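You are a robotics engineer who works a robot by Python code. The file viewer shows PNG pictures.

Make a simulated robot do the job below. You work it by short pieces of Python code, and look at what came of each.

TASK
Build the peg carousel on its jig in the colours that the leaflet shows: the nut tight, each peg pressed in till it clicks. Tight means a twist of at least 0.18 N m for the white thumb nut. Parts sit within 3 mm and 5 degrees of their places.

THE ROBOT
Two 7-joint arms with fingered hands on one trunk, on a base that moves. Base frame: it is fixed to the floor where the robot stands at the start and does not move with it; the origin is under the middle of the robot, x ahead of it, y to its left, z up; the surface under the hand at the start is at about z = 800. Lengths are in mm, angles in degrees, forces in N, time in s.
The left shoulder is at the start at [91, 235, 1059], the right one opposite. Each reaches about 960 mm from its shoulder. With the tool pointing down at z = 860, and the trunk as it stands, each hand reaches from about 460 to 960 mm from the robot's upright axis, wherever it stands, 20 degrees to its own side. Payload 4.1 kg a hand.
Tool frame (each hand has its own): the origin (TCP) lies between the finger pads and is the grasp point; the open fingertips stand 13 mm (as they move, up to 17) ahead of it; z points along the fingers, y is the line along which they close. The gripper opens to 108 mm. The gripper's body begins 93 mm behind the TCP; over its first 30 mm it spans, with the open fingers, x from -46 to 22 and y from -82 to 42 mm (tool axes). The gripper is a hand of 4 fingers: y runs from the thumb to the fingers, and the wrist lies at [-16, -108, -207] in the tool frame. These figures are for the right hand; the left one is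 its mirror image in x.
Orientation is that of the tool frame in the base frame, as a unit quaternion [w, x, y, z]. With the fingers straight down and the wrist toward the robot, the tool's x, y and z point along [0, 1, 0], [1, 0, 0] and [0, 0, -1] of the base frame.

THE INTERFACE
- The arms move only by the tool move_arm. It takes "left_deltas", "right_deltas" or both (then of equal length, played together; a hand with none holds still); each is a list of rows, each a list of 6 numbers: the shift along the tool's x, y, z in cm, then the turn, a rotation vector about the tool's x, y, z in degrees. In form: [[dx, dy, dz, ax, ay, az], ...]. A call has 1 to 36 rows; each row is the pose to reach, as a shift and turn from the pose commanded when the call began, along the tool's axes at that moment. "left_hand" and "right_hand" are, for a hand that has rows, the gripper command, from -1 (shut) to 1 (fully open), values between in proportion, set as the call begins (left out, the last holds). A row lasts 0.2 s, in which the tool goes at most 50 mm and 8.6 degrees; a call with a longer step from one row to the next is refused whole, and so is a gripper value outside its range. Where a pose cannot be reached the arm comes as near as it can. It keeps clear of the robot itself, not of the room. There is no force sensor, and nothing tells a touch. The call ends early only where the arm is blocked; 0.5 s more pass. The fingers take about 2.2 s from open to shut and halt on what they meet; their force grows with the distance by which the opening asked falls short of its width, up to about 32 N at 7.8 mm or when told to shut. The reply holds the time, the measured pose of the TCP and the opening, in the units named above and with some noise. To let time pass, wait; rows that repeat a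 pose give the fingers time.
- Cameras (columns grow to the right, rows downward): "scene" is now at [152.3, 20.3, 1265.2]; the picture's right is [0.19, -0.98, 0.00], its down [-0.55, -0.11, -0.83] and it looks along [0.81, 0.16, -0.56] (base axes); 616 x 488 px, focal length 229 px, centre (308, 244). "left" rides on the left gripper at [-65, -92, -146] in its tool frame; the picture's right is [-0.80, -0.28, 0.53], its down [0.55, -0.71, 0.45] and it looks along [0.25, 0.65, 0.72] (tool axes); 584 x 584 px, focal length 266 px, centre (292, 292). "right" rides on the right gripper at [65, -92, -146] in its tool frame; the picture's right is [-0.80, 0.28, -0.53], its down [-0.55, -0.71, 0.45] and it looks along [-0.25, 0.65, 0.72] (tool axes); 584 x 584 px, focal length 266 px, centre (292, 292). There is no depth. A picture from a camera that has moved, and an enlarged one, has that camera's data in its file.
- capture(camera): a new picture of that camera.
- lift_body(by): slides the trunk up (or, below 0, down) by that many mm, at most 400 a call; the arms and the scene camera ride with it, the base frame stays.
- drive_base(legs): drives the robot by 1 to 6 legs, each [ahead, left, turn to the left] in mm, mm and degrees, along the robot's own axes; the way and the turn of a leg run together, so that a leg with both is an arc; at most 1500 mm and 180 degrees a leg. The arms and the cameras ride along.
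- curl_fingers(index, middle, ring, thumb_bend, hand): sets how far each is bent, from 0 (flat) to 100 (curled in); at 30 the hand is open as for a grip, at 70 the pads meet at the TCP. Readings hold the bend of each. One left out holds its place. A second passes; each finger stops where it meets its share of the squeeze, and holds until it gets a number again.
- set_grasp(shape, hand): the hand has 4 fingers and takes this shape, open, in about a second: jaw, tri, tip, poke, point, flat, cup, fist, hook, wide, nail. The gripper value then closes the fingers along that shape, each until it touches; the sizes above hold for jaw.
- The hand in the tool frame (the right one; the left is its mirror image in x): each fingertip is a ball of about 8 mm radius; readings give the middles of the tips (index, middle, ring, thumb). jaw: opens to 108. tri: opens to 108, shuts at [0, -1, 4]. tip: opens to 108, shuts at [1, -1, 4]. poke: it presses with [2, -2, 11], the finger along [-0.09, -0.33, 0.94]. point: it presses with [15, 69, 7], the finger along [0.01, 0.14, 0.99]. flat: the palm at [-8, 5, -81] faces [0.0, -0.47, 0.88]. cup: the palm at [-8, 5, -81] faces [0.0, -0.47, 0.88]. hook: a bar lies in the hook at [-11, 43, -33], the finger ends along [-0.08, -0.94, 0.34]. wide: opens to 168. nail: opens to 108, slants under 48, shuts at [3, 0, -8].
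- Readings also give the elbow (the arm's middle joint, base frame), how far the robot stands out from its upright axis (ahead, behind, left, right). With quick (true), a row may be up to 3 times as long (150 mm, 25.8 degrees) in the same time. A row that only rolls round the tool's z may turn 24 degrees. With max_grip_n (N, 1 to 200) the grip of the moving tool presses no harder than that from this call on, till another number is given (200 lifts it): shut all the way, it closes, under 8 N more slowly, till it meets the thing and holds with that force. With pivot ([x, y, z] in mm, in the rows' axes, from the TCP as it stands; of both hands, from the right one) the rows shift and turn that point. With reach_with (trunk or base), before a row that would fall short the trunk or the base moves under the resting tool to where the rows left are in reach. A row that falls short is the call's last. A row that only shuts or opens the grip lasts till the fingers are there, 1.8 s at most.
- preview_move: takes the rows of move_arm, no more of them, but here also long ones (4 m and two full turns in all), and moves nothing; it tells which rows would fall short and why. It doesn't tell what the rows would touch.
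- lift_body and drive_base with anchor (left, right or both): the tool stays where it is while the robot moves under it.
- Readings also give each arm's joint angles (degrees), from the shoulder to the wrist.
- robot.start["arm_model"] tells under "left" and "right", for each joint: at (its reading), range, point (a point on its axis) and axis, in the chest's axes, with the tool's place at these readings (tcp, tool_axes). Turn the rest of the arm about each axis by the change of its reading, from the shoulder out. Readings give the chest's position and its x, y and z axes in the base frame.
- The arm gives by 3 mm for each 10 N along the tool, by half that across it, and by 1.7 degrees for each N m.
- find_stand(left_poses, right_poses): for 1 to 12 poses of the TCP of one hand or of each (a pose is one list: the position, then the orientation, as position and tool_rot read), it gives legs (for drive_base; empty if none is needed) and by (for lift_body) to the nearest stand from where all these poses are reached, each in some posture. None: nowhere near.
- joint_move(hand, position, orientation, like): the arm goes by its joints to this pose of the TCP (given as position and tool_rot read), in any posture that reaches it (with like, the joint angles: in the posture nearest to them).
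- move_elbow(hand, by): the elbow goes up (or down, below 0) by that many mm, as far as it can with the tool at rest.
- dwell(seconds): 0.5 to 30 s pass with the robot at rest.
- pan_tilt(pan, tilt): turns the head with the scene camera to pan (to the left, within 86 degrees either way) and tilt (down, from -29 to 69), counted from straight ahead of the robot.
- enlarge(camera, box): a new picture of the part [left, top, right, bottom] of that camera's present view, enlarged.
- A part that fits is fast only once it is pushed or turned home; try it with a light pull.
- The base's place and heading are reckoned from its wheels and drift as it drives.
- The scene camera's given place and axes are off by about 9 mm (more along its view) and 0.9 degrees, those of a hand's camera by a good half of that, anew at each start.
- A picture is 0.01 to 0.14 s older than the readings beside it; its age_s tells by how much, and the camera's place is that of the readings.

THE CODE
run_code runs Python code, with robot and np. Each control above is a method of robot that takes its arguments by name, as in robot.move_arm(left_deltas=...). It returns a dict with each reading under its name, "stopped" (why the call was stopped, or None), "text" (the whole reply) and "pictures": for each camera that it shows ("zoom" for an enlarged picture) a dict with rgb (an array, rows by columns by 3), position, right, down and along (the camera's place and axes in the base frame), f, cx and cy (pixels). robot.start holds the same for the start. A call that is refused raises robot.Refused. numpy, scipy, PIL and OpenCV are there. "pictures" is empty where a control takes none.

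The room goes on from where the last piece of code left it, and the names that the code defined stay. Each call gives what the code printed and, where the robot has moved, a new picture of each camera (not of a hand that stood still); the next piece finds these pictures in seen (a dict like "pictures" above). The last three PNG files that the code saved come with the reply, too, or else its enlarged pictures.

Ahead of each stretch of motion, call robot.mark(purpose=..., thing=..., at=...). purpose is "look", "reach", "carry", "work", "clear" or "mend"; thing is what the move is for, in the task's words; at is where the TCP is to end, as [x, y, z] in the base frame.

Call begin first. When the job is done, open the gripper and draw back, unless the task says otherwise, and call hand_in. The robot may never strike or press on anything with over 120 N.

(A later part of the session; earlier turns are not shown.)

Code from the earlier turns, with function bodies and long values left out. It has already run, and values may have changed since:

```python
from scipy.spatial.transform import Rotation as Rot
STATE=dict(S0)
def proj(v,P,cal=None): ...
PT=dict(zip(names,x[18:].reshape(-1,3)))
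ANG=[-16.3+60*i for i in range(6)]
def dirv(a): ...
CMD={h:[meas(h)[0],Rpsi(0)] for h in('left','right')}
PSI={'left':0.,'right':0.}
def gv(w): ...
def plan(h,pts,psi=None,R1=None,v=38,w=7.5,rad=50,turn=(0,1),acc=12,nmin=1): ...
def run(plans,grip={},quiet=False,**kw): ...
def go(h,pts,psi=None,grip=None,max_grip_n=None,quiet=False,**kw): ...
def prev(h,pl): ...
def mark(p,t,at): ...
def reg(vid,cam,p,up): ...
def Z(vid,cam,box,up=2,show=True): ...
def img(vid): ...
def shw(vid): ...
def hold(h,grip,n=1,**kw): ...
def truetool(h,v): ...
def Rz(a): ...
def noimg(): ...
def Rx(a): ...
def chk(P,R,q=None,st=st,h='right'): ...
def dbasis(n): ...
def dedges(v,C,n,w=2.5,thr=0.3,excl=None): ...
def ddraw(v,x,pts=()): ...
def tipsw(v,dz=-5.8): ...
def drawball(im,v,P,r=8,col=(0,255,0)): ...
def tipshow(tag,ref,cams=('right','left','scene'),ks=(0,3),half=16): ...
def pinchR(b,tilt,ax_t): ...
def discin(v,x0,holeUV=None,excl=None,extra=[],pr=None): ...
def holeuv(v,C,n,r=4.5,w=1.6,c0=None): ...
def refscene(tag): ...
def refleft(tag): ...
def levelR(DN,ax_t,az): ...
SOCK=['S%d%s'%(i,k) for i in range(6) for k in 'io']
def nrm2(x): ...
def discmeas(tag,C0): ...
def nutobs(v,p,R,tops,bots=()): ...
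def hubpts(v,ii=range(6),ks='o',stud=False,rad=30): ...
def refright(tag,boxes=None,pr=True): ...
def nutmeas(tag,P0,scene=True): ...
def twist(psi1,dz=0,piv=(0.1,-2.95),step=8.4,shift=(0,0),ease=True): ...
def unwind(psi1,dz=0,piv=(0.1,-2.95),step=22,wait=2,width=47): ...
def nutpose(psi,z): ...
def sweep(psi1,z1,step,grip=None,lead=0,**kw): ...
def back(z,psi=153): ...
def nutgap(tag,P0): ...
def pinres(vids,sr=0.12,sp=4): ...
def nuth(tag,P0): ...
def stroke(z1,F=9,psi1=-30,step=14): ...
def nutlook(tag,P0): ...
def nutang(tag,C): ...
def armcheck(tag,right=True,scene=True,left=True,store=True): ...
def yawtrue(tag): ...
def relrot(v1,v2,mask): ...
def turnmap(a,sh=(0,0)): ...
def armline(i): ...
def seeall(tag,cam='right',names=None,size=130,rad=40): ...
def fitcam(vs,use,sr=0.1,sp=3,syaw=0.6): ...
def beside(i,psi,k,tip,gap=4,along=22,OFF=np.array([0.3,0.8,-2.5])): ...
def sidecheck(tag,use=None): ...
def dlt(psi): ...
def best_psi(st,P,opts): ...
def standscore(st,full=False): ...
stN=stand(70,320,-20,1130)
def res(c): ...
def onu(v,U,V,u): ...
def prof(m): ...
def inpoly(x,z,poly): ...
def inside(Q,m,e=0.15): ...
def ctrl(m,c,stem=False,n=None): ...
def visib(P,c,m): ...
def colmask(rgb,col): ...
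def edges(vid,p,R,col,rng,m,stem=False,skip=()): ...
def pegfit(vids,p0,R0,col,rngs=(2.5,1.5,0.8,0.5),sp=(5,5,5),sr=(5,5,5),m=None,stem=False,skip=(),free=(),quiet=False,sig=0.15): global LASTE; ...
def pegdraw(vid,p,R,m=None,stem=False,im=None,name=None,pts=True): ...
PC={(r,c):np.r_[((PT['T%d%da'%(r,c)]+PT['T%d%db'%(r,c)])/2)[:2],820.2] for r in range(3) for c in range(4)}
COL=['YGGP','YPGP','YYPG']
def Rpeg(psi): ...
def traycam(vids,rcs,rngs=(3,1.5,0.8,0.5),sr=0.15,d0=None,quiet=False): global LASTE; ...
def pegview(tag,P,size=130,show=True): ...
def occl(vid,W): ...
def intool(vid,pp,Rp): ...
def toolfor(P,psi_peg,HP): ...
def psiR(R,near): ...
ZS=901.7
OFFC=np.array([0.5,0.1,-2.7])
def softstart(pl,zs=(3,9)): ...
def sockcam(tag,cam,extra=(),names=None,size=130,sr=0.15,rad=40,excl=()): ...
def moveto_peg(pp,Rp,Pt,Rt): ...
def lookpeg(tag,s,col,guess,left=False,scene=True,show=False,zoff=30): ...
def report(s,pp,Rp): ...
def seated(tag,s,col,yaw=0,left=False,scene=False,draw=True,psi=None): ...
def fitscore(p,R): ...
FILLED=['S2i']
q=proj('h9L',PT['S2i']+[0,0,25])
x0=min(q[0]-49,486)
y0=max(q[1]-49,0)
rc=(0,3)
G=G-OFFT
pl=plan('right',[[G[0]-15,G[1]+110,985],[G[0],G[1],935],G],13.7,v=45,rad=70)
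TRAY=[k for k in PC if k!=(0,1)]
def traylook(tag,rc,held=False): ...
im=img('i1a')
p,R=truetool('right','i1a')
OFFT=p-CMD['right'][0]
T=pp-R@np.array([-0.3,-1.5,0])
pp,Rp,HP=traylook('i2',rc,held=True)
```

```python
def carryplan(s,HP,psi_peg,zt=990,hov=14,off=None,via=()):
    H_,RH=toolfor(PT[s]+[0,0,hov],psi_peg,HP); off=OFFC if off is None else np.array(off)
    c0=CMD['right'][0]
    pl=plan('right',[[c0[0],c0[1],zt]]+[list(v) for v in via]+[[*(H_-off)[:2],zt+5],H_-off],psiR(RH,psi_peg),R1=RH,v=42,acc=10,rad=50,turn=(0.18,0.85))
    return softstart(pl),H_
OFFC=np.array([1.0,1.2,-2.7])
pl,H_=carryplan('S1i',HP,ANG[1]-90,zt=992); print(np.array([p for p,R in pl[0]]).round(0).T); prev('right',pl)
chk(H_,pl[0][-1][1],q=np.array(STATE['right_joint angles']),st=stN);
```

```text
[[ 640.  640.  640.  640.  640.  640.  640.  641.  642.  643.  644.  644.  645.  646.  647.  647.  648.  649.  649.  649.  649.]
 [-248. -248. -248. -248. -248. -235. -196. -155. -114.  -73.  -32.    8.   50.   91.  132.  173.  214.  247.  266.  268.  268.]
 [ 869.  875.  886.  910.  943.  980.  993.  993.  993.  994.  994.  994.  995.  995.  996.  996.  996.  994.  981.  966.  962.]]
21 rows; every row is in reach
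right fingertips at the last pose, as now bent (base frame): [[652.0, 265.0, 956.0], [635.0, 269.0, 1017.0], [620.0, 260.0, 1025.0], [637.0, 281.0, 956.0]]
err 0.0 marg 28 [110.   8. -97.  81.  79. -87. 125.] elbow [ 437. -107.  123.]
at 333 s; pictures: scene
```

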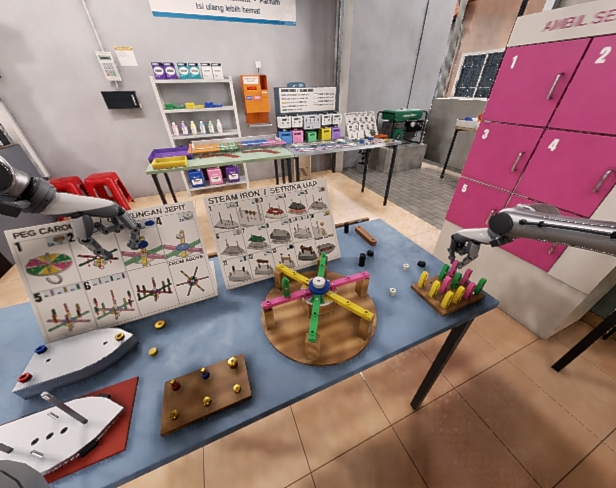

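```python
def lookpeg(tag,s,col,guess,left=True,scene=True,zoff=30,sr=0.15,search=True,draw=True):
    ex=[s,'S0o']+FILLED
    vr,outr=sockcam(tag+'R','right',excl=ex,sr=sr)
    q=proj(tag+'R',PT[s]+[0,0,zoff]); Z(tag+'a','right',[q[0]-55,q[1]-55,q[0]+55,q[1]+55],show=False); vs=[tag+'a']
    if scene:
        try:
            sockcam(tag+'S','scene',size=103,names=SOCK,excl=ex,sr=sr); q=proj(tag+'S',PT[s]+[0,0,zoff]); Z(tag+'s','scene',[q[0]-51,q[1]-41,q[0]+52,q[1]+41],show=False); vs.append(tag+'s')
        except ValueError: print('scene: no sockets in sight')
    if left:
        try:
            sockcam(tag+'L','left',size=110,rad=60,excl=ex,sr=sr); q=proj(tag+'L',PT[s]+[0,0,zoff]); x0=min(q[0]-55,474); y0=max(q[1]-55,0); Z(tag+'l','left',[x0,y0,x0+110,y0+110],show=False); vs.append(tag+'l')
        except ValueError: print('left: no sockets in sight')
    p,R=truetool('right',tag+'a'); best=None; g=guess[0]+guess[1][:,2]*45
    for tx in ((0,3,6,-3) if search else (0,)):
        for tz in ((0,-6,6) if search else (0,)):
            Q=Rx(tx)@Rz(tz)@guess[1]; a=g-Q[:,2]*45
            pp,Rp=pegfit([tag+'a'],p+R@a,R@Q,col,rngs=(2,1.2,0.7),stem=True,sp=(3,3,0.7),quiet=True); sc=fitscore(pp,Rp)
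            if best is None or sc>best[0]: best=(sc,pp,Rp)
    sc,pp,Rp=best; print('single view score',sc); report(s,pp,Rp)
    if len(vs)>1: pp,Rp=pegfit(vs,pp,Rp,col,rngs=(1.5,1,0.6),stem=True); print('score',fitscore(pp,Rp))
    hp=intool(tag+'a',pp,Rp); report(s,pp,Rp); print('true-cmd',(p-CMD['right'][0]).round(2))
    if draw:
        for v in vs[::-1]: pegdraw(v,pp,Rp,stem=True,pts=False)
    return pp,Rp,hp
mark('carry','pink peg to the inner socket of a yellow arm',H_)
run({'right':pl}); TRAY.remove(rc)
print(STATE['right_fingertips'])
pp,Rp,HP=lookpeg('i3','S1i','P',HP)
```

```text
right t 337.5 at [649.66 270.32 958.5 ] off [ 0.62  2.1  -3.17] rot off [-0.1  -0.   -0.15] w 6.3 q [ 117.   10. -101.   86.   85.  -82.  127.] stop None
[[2.3, 10.4, 3.9], [-9.3, -2.3, -63.0], [-26.4, -5.1, -71.4], [0.5, -11.9, 2.7]]
dev [-1.02 -0.68  0.49  0.07 -0.23 -0.13] n 8 rms 0.74
{'S1i': [-0.1, -0.1], 'S1o': [0.0, 0.0], 'p3o': [-0.0, 0.0], 'p1o': [0.0, -0.1], 'p4o': [0.0, 0.0], 'S0o': [-0.0, -1.3], 'p2o': [-0.0, 0.1], 'S3i': [0.0, -0.2], 'S4i': [0.0, -0.0], 'S4o': [-0.1, 0.1]}
dev [-1.22  1.1   0.55  0.02 -0.01 -0.04] n 9 rms 0.28
{'S0i': [0.2, 0.0], 'S1o': [-0.2, 0.2], 'S2o': [-0.0, -0.1], 'S3i': [0.1, -0.1], 'S3o': [0.1, -0.0], 'S0o': [-0.2, -0.5], 'S5i': [0.1, -0.0], 'S5o': [-0.0, -0.1], 'S4i': [-0.0, 0.1], 'S4o': [-0.1, 0.1]}
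dev [-1.24  0.4   0.39 -0.   -0.1  -0.04] n 9 rms 1.04
{'S1i': [-0.1, 0.0], 'S1o': [-0.0, -0.0], 'S0o': [-0.3, -0.8], 'p0o': [0.1, 0.3], 'p1o': [0.1, 0.2], 'S5i': [-0.0, -0.1], 'S5o': [-0.1, -0.2], 'p4o': [0.0, 0.1], 'p3o': [-0.0, 0.2], 'S2o': [-0.0, -0.4], 'S4i': [0.0, -0.1]}
single view score 100
S1i flange-socket [-1.21  1.8  14.15] tip [-1.36  2.05  6.16] lean xy [ 1.07 -1.84] yaw err 0.70
pegfit n [115, 144, 128] med 0.08 dx [ 0.34  0.56 -1.42 -0.51  0.11  0.12] sd [0.04 0.06 0.05 0.09 0.06 0.21] {}
score 287
flange in tool [ 0.78 -4.23 44.44] grip point [ 0.46 -1.49 -0.47] tilt xyz [ 3.48  0.5  -2.92]
S1i flange-socket [-1.11  1.2  12.72] tip [-1.3   1.52  4.73] lean xy [ 1.34 -2.28] yaw err 0.82
true-cmd [-0.09  1.57 -2.78]
at 338 s; pictures: scene, right, i3l.png, i3s.png, i3a.png
```

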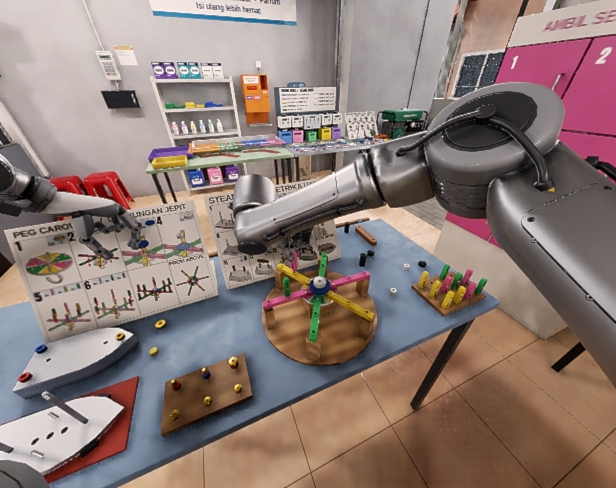

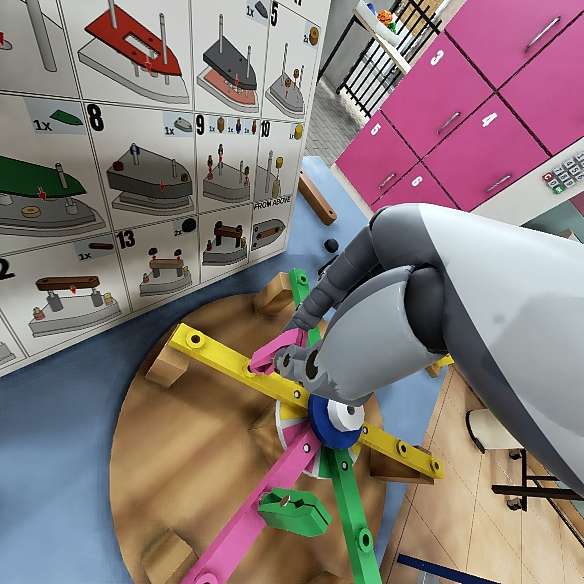

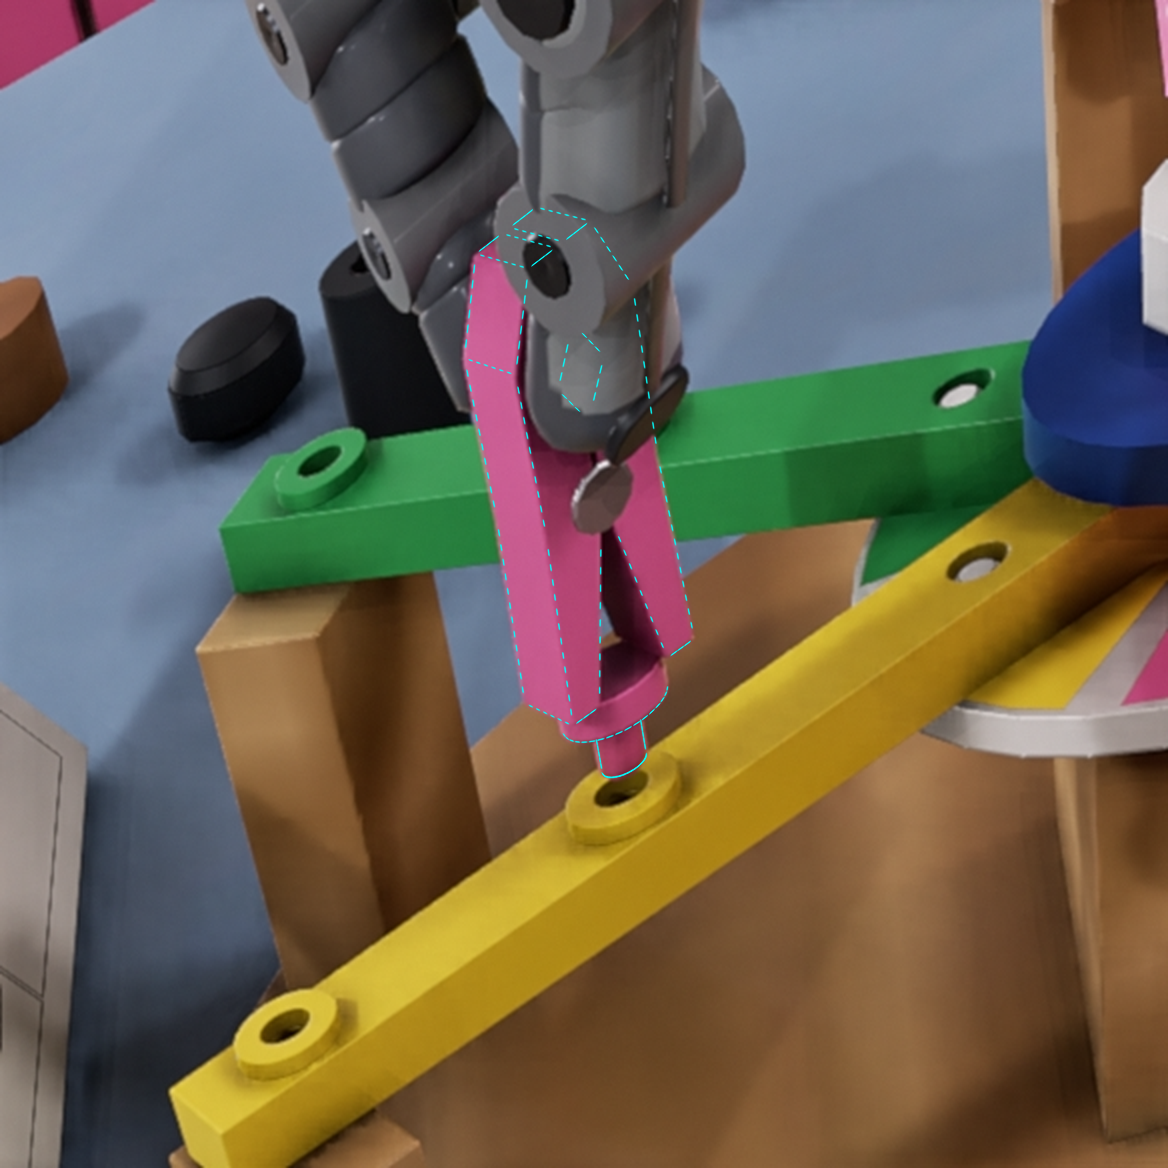

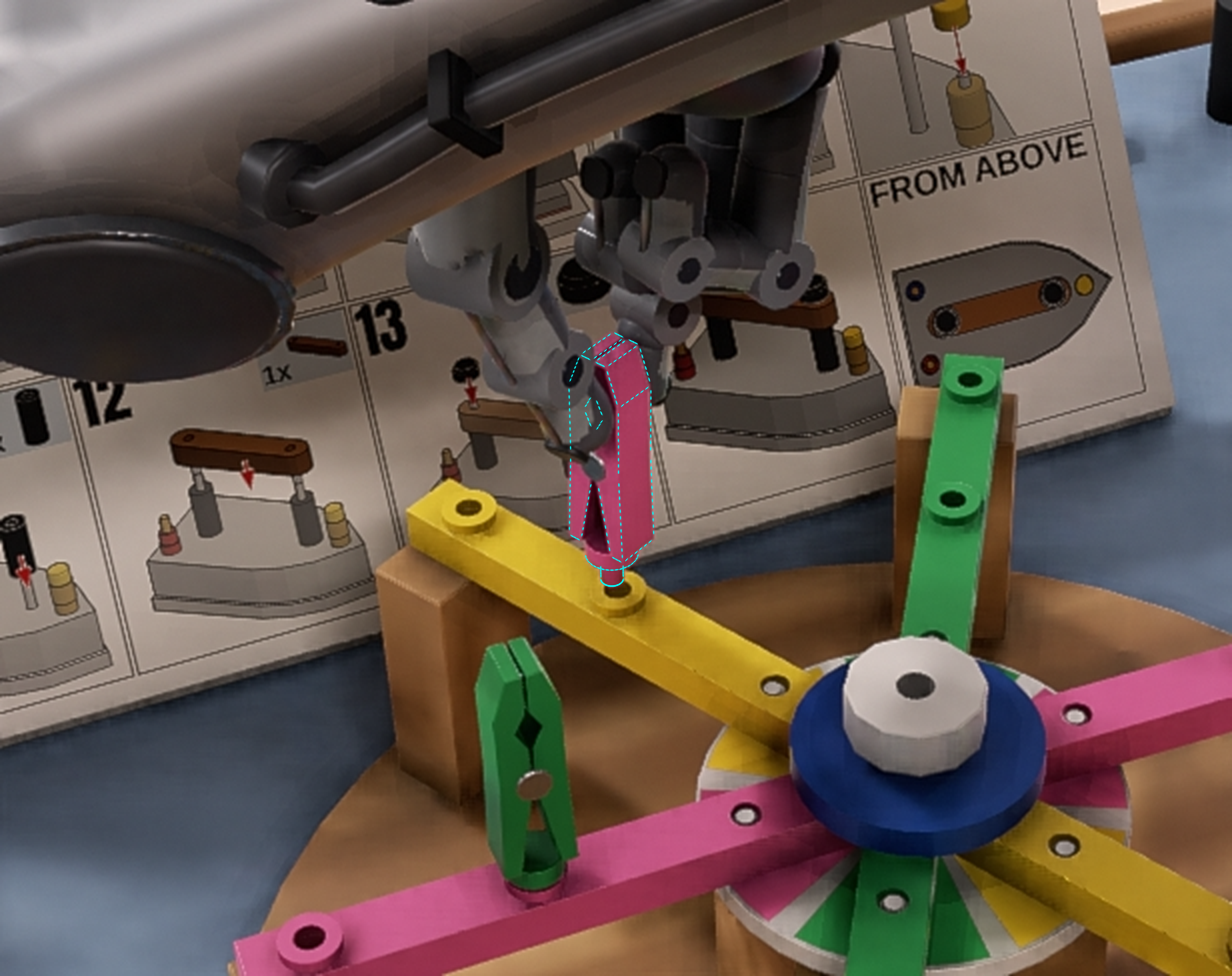

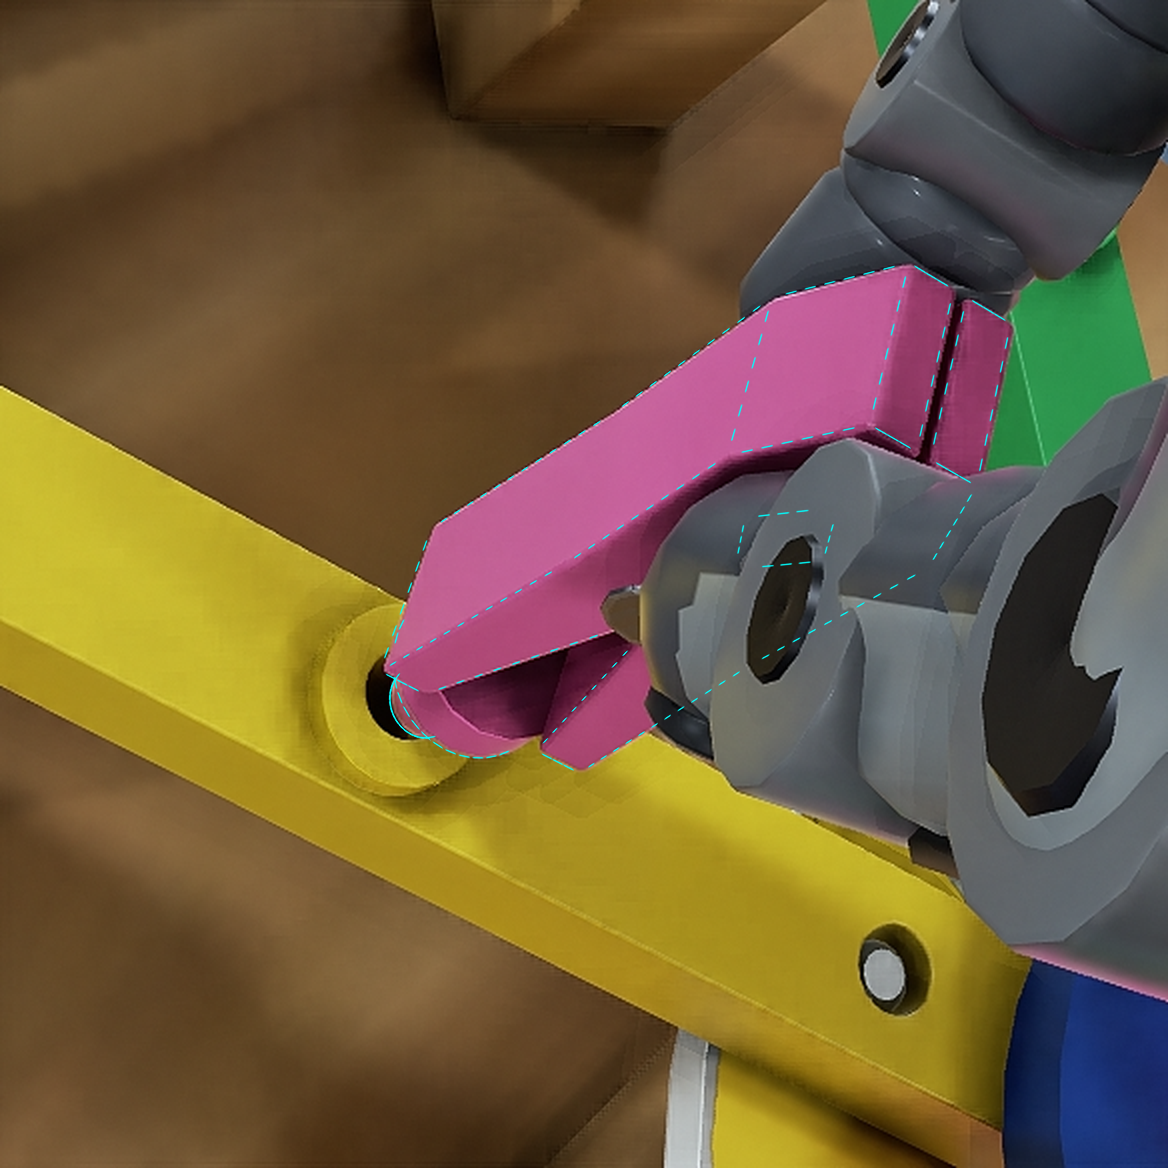

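```python
def blend(a,b,t):
    return a[0]+(b[0]-a[0])*t, a[1]@Rot.from_rotvec(Rot.from_matrix(a[1].T@b[1]).as_rotvec()*t).as_matrix()
def insertrows(s,pp,Rp,psi_peg,zs,dxy=(0,0)):
    A=moveto_peg(pp,Rp,PT[s]+[*dxy,min(10.8,pp[2]-ZS)],Rpeg(psi_peg)); z0=min(10.8,pp[2]-ZS)
    return [blend(CMD['right'],A,0.6),A]+[(A[0]+[0,0,z-z0],A[1]) for z in zs]
rows=insertrows('S1i',pp,Rp,ANG[1]-90,(9.5,7,4,2))
mark('work','pink peg into its socket',rows[-1][0])
run({'right':(rows,psiR(rows[-1][1],PSI['right']))})
print(STATE['right_fingertips'])
pp,Rp,HP=lookpeg('i4','S1i','P',HP,search=False)
```

```text
right t 339.0 at [649.66 268.52 953.1 ] off [ 0.66 -0.38  1.96] rot off [-0.29 -0.22 -0.26] w 6.4 q [ 117.    8. -102.   85.   84.  -84.  129.] stop None
[[2.3, 10.4, 3.9], [-9.3, -2.3, -63.0], [-26.4, -5.1, -71.4], [-0.1, -11.7, 2.3]]
dev [-0.11  0.5   1.65  0.12 -0.26 -0.04] n 8 rms 0.8
{'S1i': [-0.1, -0.0], 'S1o': [-0.0, 0.0], 'p3o': [-0.0, 0.0], 'p1o': [0.1, -0.1], 'p4o': [0.0, -0.1], 'S0o': [-0.1, -1.1], 'p2o': [-0.0, 0.1], 'S3i': [0.1, -0.1], 'S4i': [-0.0, 0.0], 'S4o': [-0.1, 0.2]}
dev [-1.39 -0.34 -1.35  0.04 -0.08 -0.05] n 9 rms 0.31
{'S0i': [0.1, -0.0], 'S1o': [-0.3, 0.2], 'S2o': [-0.1, -0.0], 'S3i': [0.2, -0.0], 'S3o': [0.1, 0.0], 'S5i': [0.0, -0.0], 'S5o': [0.0, -0.1], 'S4i': [-0.0, 0.0], 'S4o': [-0.1, 0.1]}
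dev [-1.58 -1.15  0.14  0.13 -0.22 -0.03] n 9 rms 0.74
{'S1i': [0.0, -0.0], 'S1o': [-0.1, 0.1], 'S0o': [-0.4, -0.6], 'p0o': [0.1, 0.0], 'p1o': [0.1, 0.1], 'S5i': [0.0, -0.1], 'S5o': [-0.1, -0.1], 'p4o': [0.0, 0.0], 'p3o': [-0.0, 0.1], 'S2o': [-0.0, -0.2], 'S4i': [-0.0, 0.0]}
single view score 105
S1i flange-socket [ 0.92 -0.34 10.86] tip [ 0.96 -0.46  2.86] lean xy [-0.28  0.87] yaw err -0.13
pegfit n [122, 146, 129] med 0.07 dx [ 0.5   0.69 -1.72 -0.56  0.11  0.61] sd [0.04 0.06 0.06 0.1  0.06 0.19] {}
score 324
flange in tool [ 0.58 -4.31 43.54] grip point [ 0.52 -1.58 -1.38] tilt xyz [ 3.47  0.18 -3.44]
S1i flange-socket [ 1.03 -1.21  9.15] tip [ 1.03 -1.26  1.15] lean xy [0.02 0.38] yaw err 0.48
true-cmd [1.08 0.39 3.42]
at 339 s; pictures: scene, right, i4l.png, i4s.png, i4a.png
```

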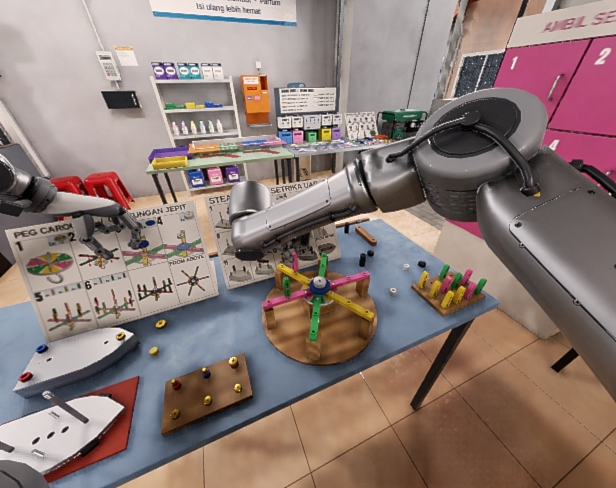

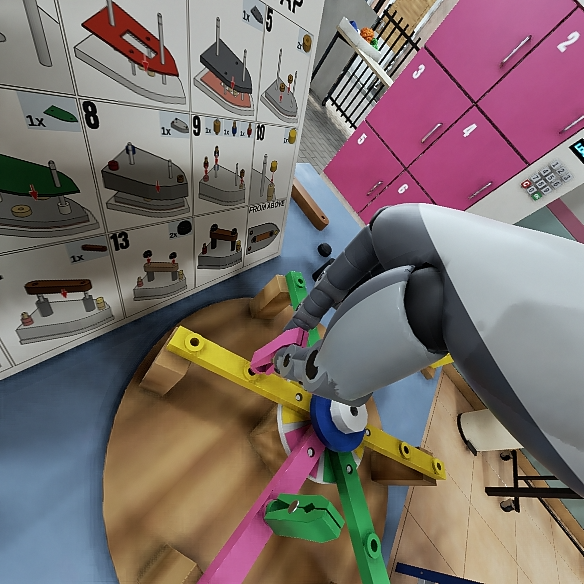

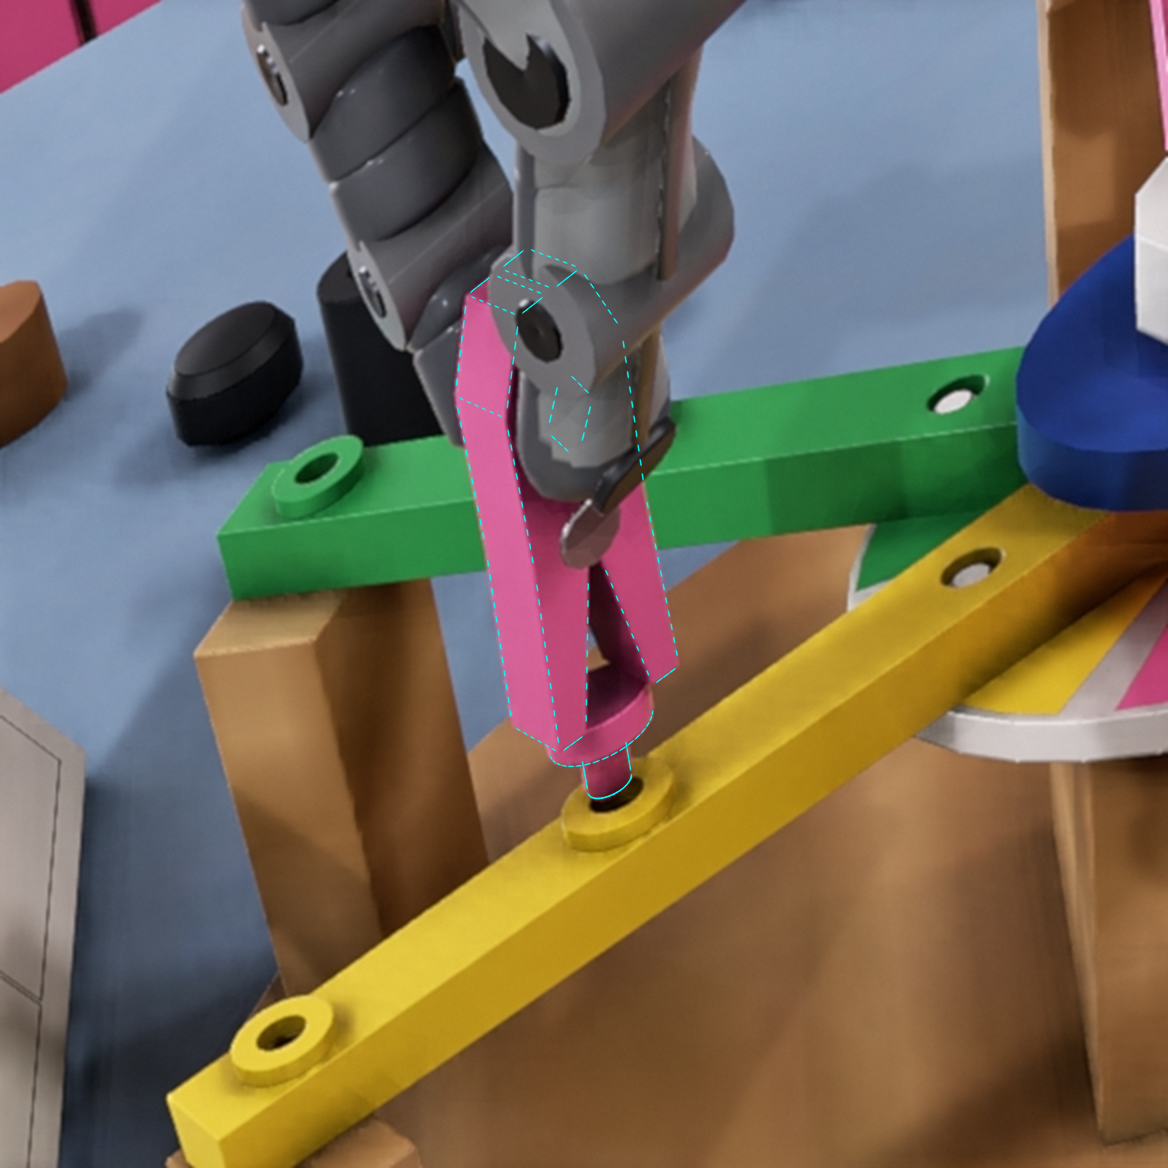

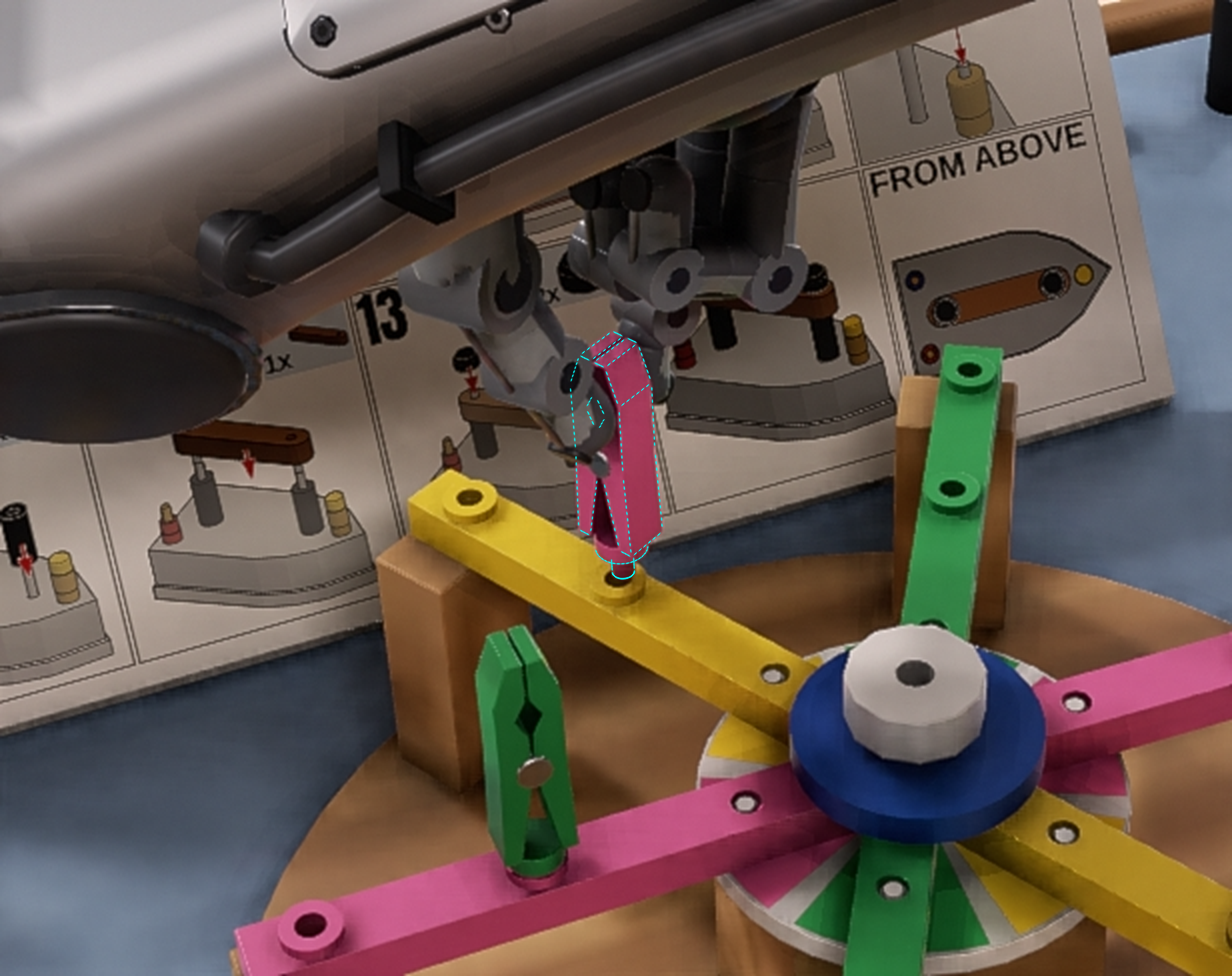

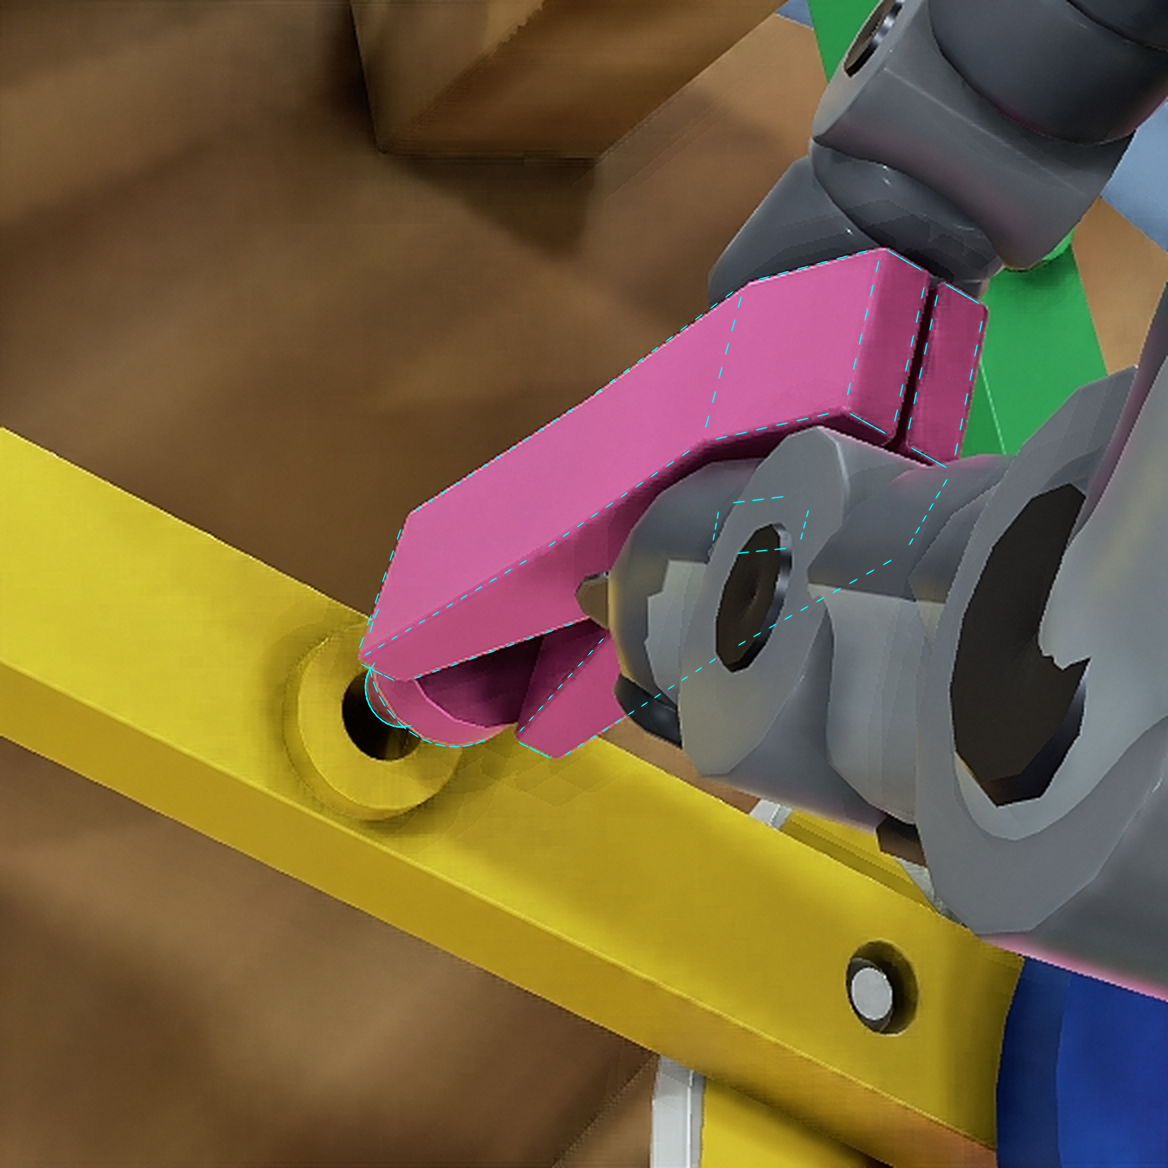

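```python
c,Rc=CMD['right']
mark('mend','pink peg over its socket',c+[-1.0,1.2,7.2])
run({'right':([(c+[0,0,5],Rc),(c+[-0.9,1.1,7.2],Rc)],PSI['right'])})
pp,Rp,HP=lookpeg('i5','S1i','P',HP,search=False,draw=False); noimg()
```

```text
right t 339.9 at [650.76 271.32 956.6 ] off [ 2.66  1.32 -1.74] rot off [-0.26  0.04 -0.26] w 6.3 q [ 117.    8. -102.   85.   84.  -84.  129.] stop None
dev [-2.08 -1.43  0.38  0.09 -0.26 -0.  ] n 8 rms 0.77
{'S1i': [-0.1, -0.1], 'S1o': [0.0, 0.0], 'p3o': [-0.0, 0.0], 'p1o': [0.0, -0.0], 'p4o': [0.0, -0.0], 'S0o': [0.0, -1.4], 'p2o': [-0.0, 0.1], 'S3i': [0.0, -0.2], 'S4i': [0.0, -0.0], 'S4o': [-0.1, 0.1]}
dev [-1.72  1.13  0.08  0.01 -0.02 -0.05] n 8 rms 0.29
{'S0i': [0.2, 0.0], 'S1o': [-0.2, 0.2], 'S2o': [-0.0, -0.1], 'S3i': [0.1, -0.0], 'S3o': [0.1, -0.0], 'S0o': [-0.3, -0.6], 'S5o': [-0.0, -0.2], 'S4i': [-0.0, 0.1], 'S4o': [-0.1, 0.1]}
dev [-1.01  0.17 -0.35  0.02 -0.11 -0.06] n 9 rms 1.06
{'S1i': [-0.0, -0.0], 'S1o': [-0.0, -0.0], 'S0o': [-0.3, -0.8], 'p0o': [0.1, 0.2], 'p1o': [0.1, 0.3], 'S5i': [0.0, -0.1], 'S5o': [-0.1, -0.2], 'p4o': [0.0, 0.1], 'p3o': [-0.0, 0.2], 'S2o': [-0.0, -0.4], 'S4i': [-0.0, -0.1]}
single view score 104
S1i flange-socket [ 0.11  0.49 12.22] tip [0.14 0.4  4.22] lean xy [-0.18  0.61] yaw err -0.05
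pegfit n [120, 148, 132] med 0.09 dx [ 0.43  0.64 -1.64 -0.57  0.1   0.31] sd [0.04 0.07 0.05 0.11 0.06 0.22] {}
score 317
flange in tool [ 0.77 -4.33 44.39] grip point [ 0.5  -1.52 -0.52] tilt xyz [ 3.57  0.44 -3.17]
S1i flange-socket [ 0.23 -0.29 10.59] tip [ 0.22 -0.31  2.59] lean xy [0.13 0.12] yaw err 0.25
true-cmd [ 1.21  0.11 -1.5 ]
at 340 s; pictures: scene, none.png
```

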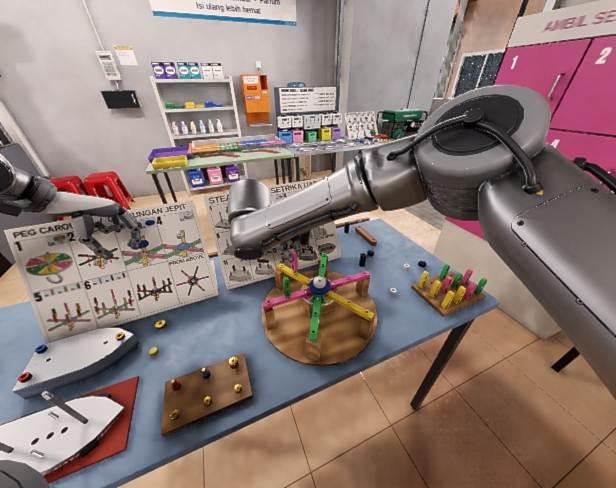

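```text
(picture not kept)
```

```python
c,Rc=CMD['right']; d=np.array([-0.2,0.3,0]); z0=pp[2]-ZS
rows=[(c+d+[0,0,z-z0],Rc) for z in (9.5,7,4,1.5)]
mark('work','pink peg into its socket',rows[-1][0])
run({'right':(rows,PSI['right'])})
pp,Rp,HP=lookpeg('i6','S1i','P',HP,search=False)
```

```text
right t 340.9 at [648.46 271.32 950.9 ] off [0.56 1.02 1.63] rot off [-0.18 -0.18 -0.36] w 6.4 q [ 117.    8. -102.   85.   84.  -84.  130.] stop None
dev [-1.53 -1.24 -0.01  0.09 -0.31  0.04] n 8 rms 0.81
{'S1o': [-0.0, 0.0], 'p3o': [-0.0, 0.1], 'p1o': [0.1, -0.1], 'p4o': [0.0, 0.0], 'S0o': [-0.0, -1.4], 'p2o': [-0.0, 0.1], 'S3i': [0.0, -0.2], 'S4i': [0.0, -0.0], 'S4o': [-0.1, 0.1]}
dev [-3.22  0.76 -0.25  0.05 -0.12 -0.06] n 9 rms 0.3
{'S0i': [0.1, 0.0], 'S1o': [-0.4, 0.1], 'S2o': [-0.0, -0.0], 'S3i': [0.2, -0.0], 'S3o': [0.1, -0.0], 'S0o': [-0.4, -0.5], 'S5i': [0.0, -0.0], 'S5o': [-0.0, -0.1], 'S4i': [-0.1, 0.1], 'S4o': [-0.1, 0.0]}
dev [-1.84 -0.44 -0.1   0.16 -0.25 -0.06] n 9 rms 1.03
{'S1o': [-0.1, 0.1], 'S0o': [-0.3, -0.8], 'p0o': [0.1, 0.2], 'p1o': [0.1, 0.1], 'S5i': [0.0, -0.1], 'S5o': [-0.1, -0.3], 'p4o': [0.0, 0.1], 'p3o': [-0.0, 0.2], 'S2o': [0.0, -0.4], 'S4i': [0.0, -0.1]}
single view score 104
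S1i flange-socket [-0.43  1.19  6.91] tip [-0.22  1.15 -1.08] lean xy [-1.44  0.26] yaw err -0.10
pegfit n [122, 138, 121] med 0.08 dx [ 0.53  0.73 -1.87 -0.53  0.07  0.46] sd [0.04 0.06 0.05 0.09 0.07 0.21] {}
score 314
flange in tool [ 1.59 -4.02 43.87] grip point [ 0.61 -1.57 -1.05] tilt xyz [ 3.09  1.34 -3.31]
S1i flange-socket [-0.28  0.28  5.05] tip [-0.12  0.31 -2.95] lean xy [-1.14 -0.18] yaw err 0.37
true-cmd [-0.13  0.01  1.5 ]
at 341 s; pictures: scene, right, i6l.png, i6s.png, i6a.png
```

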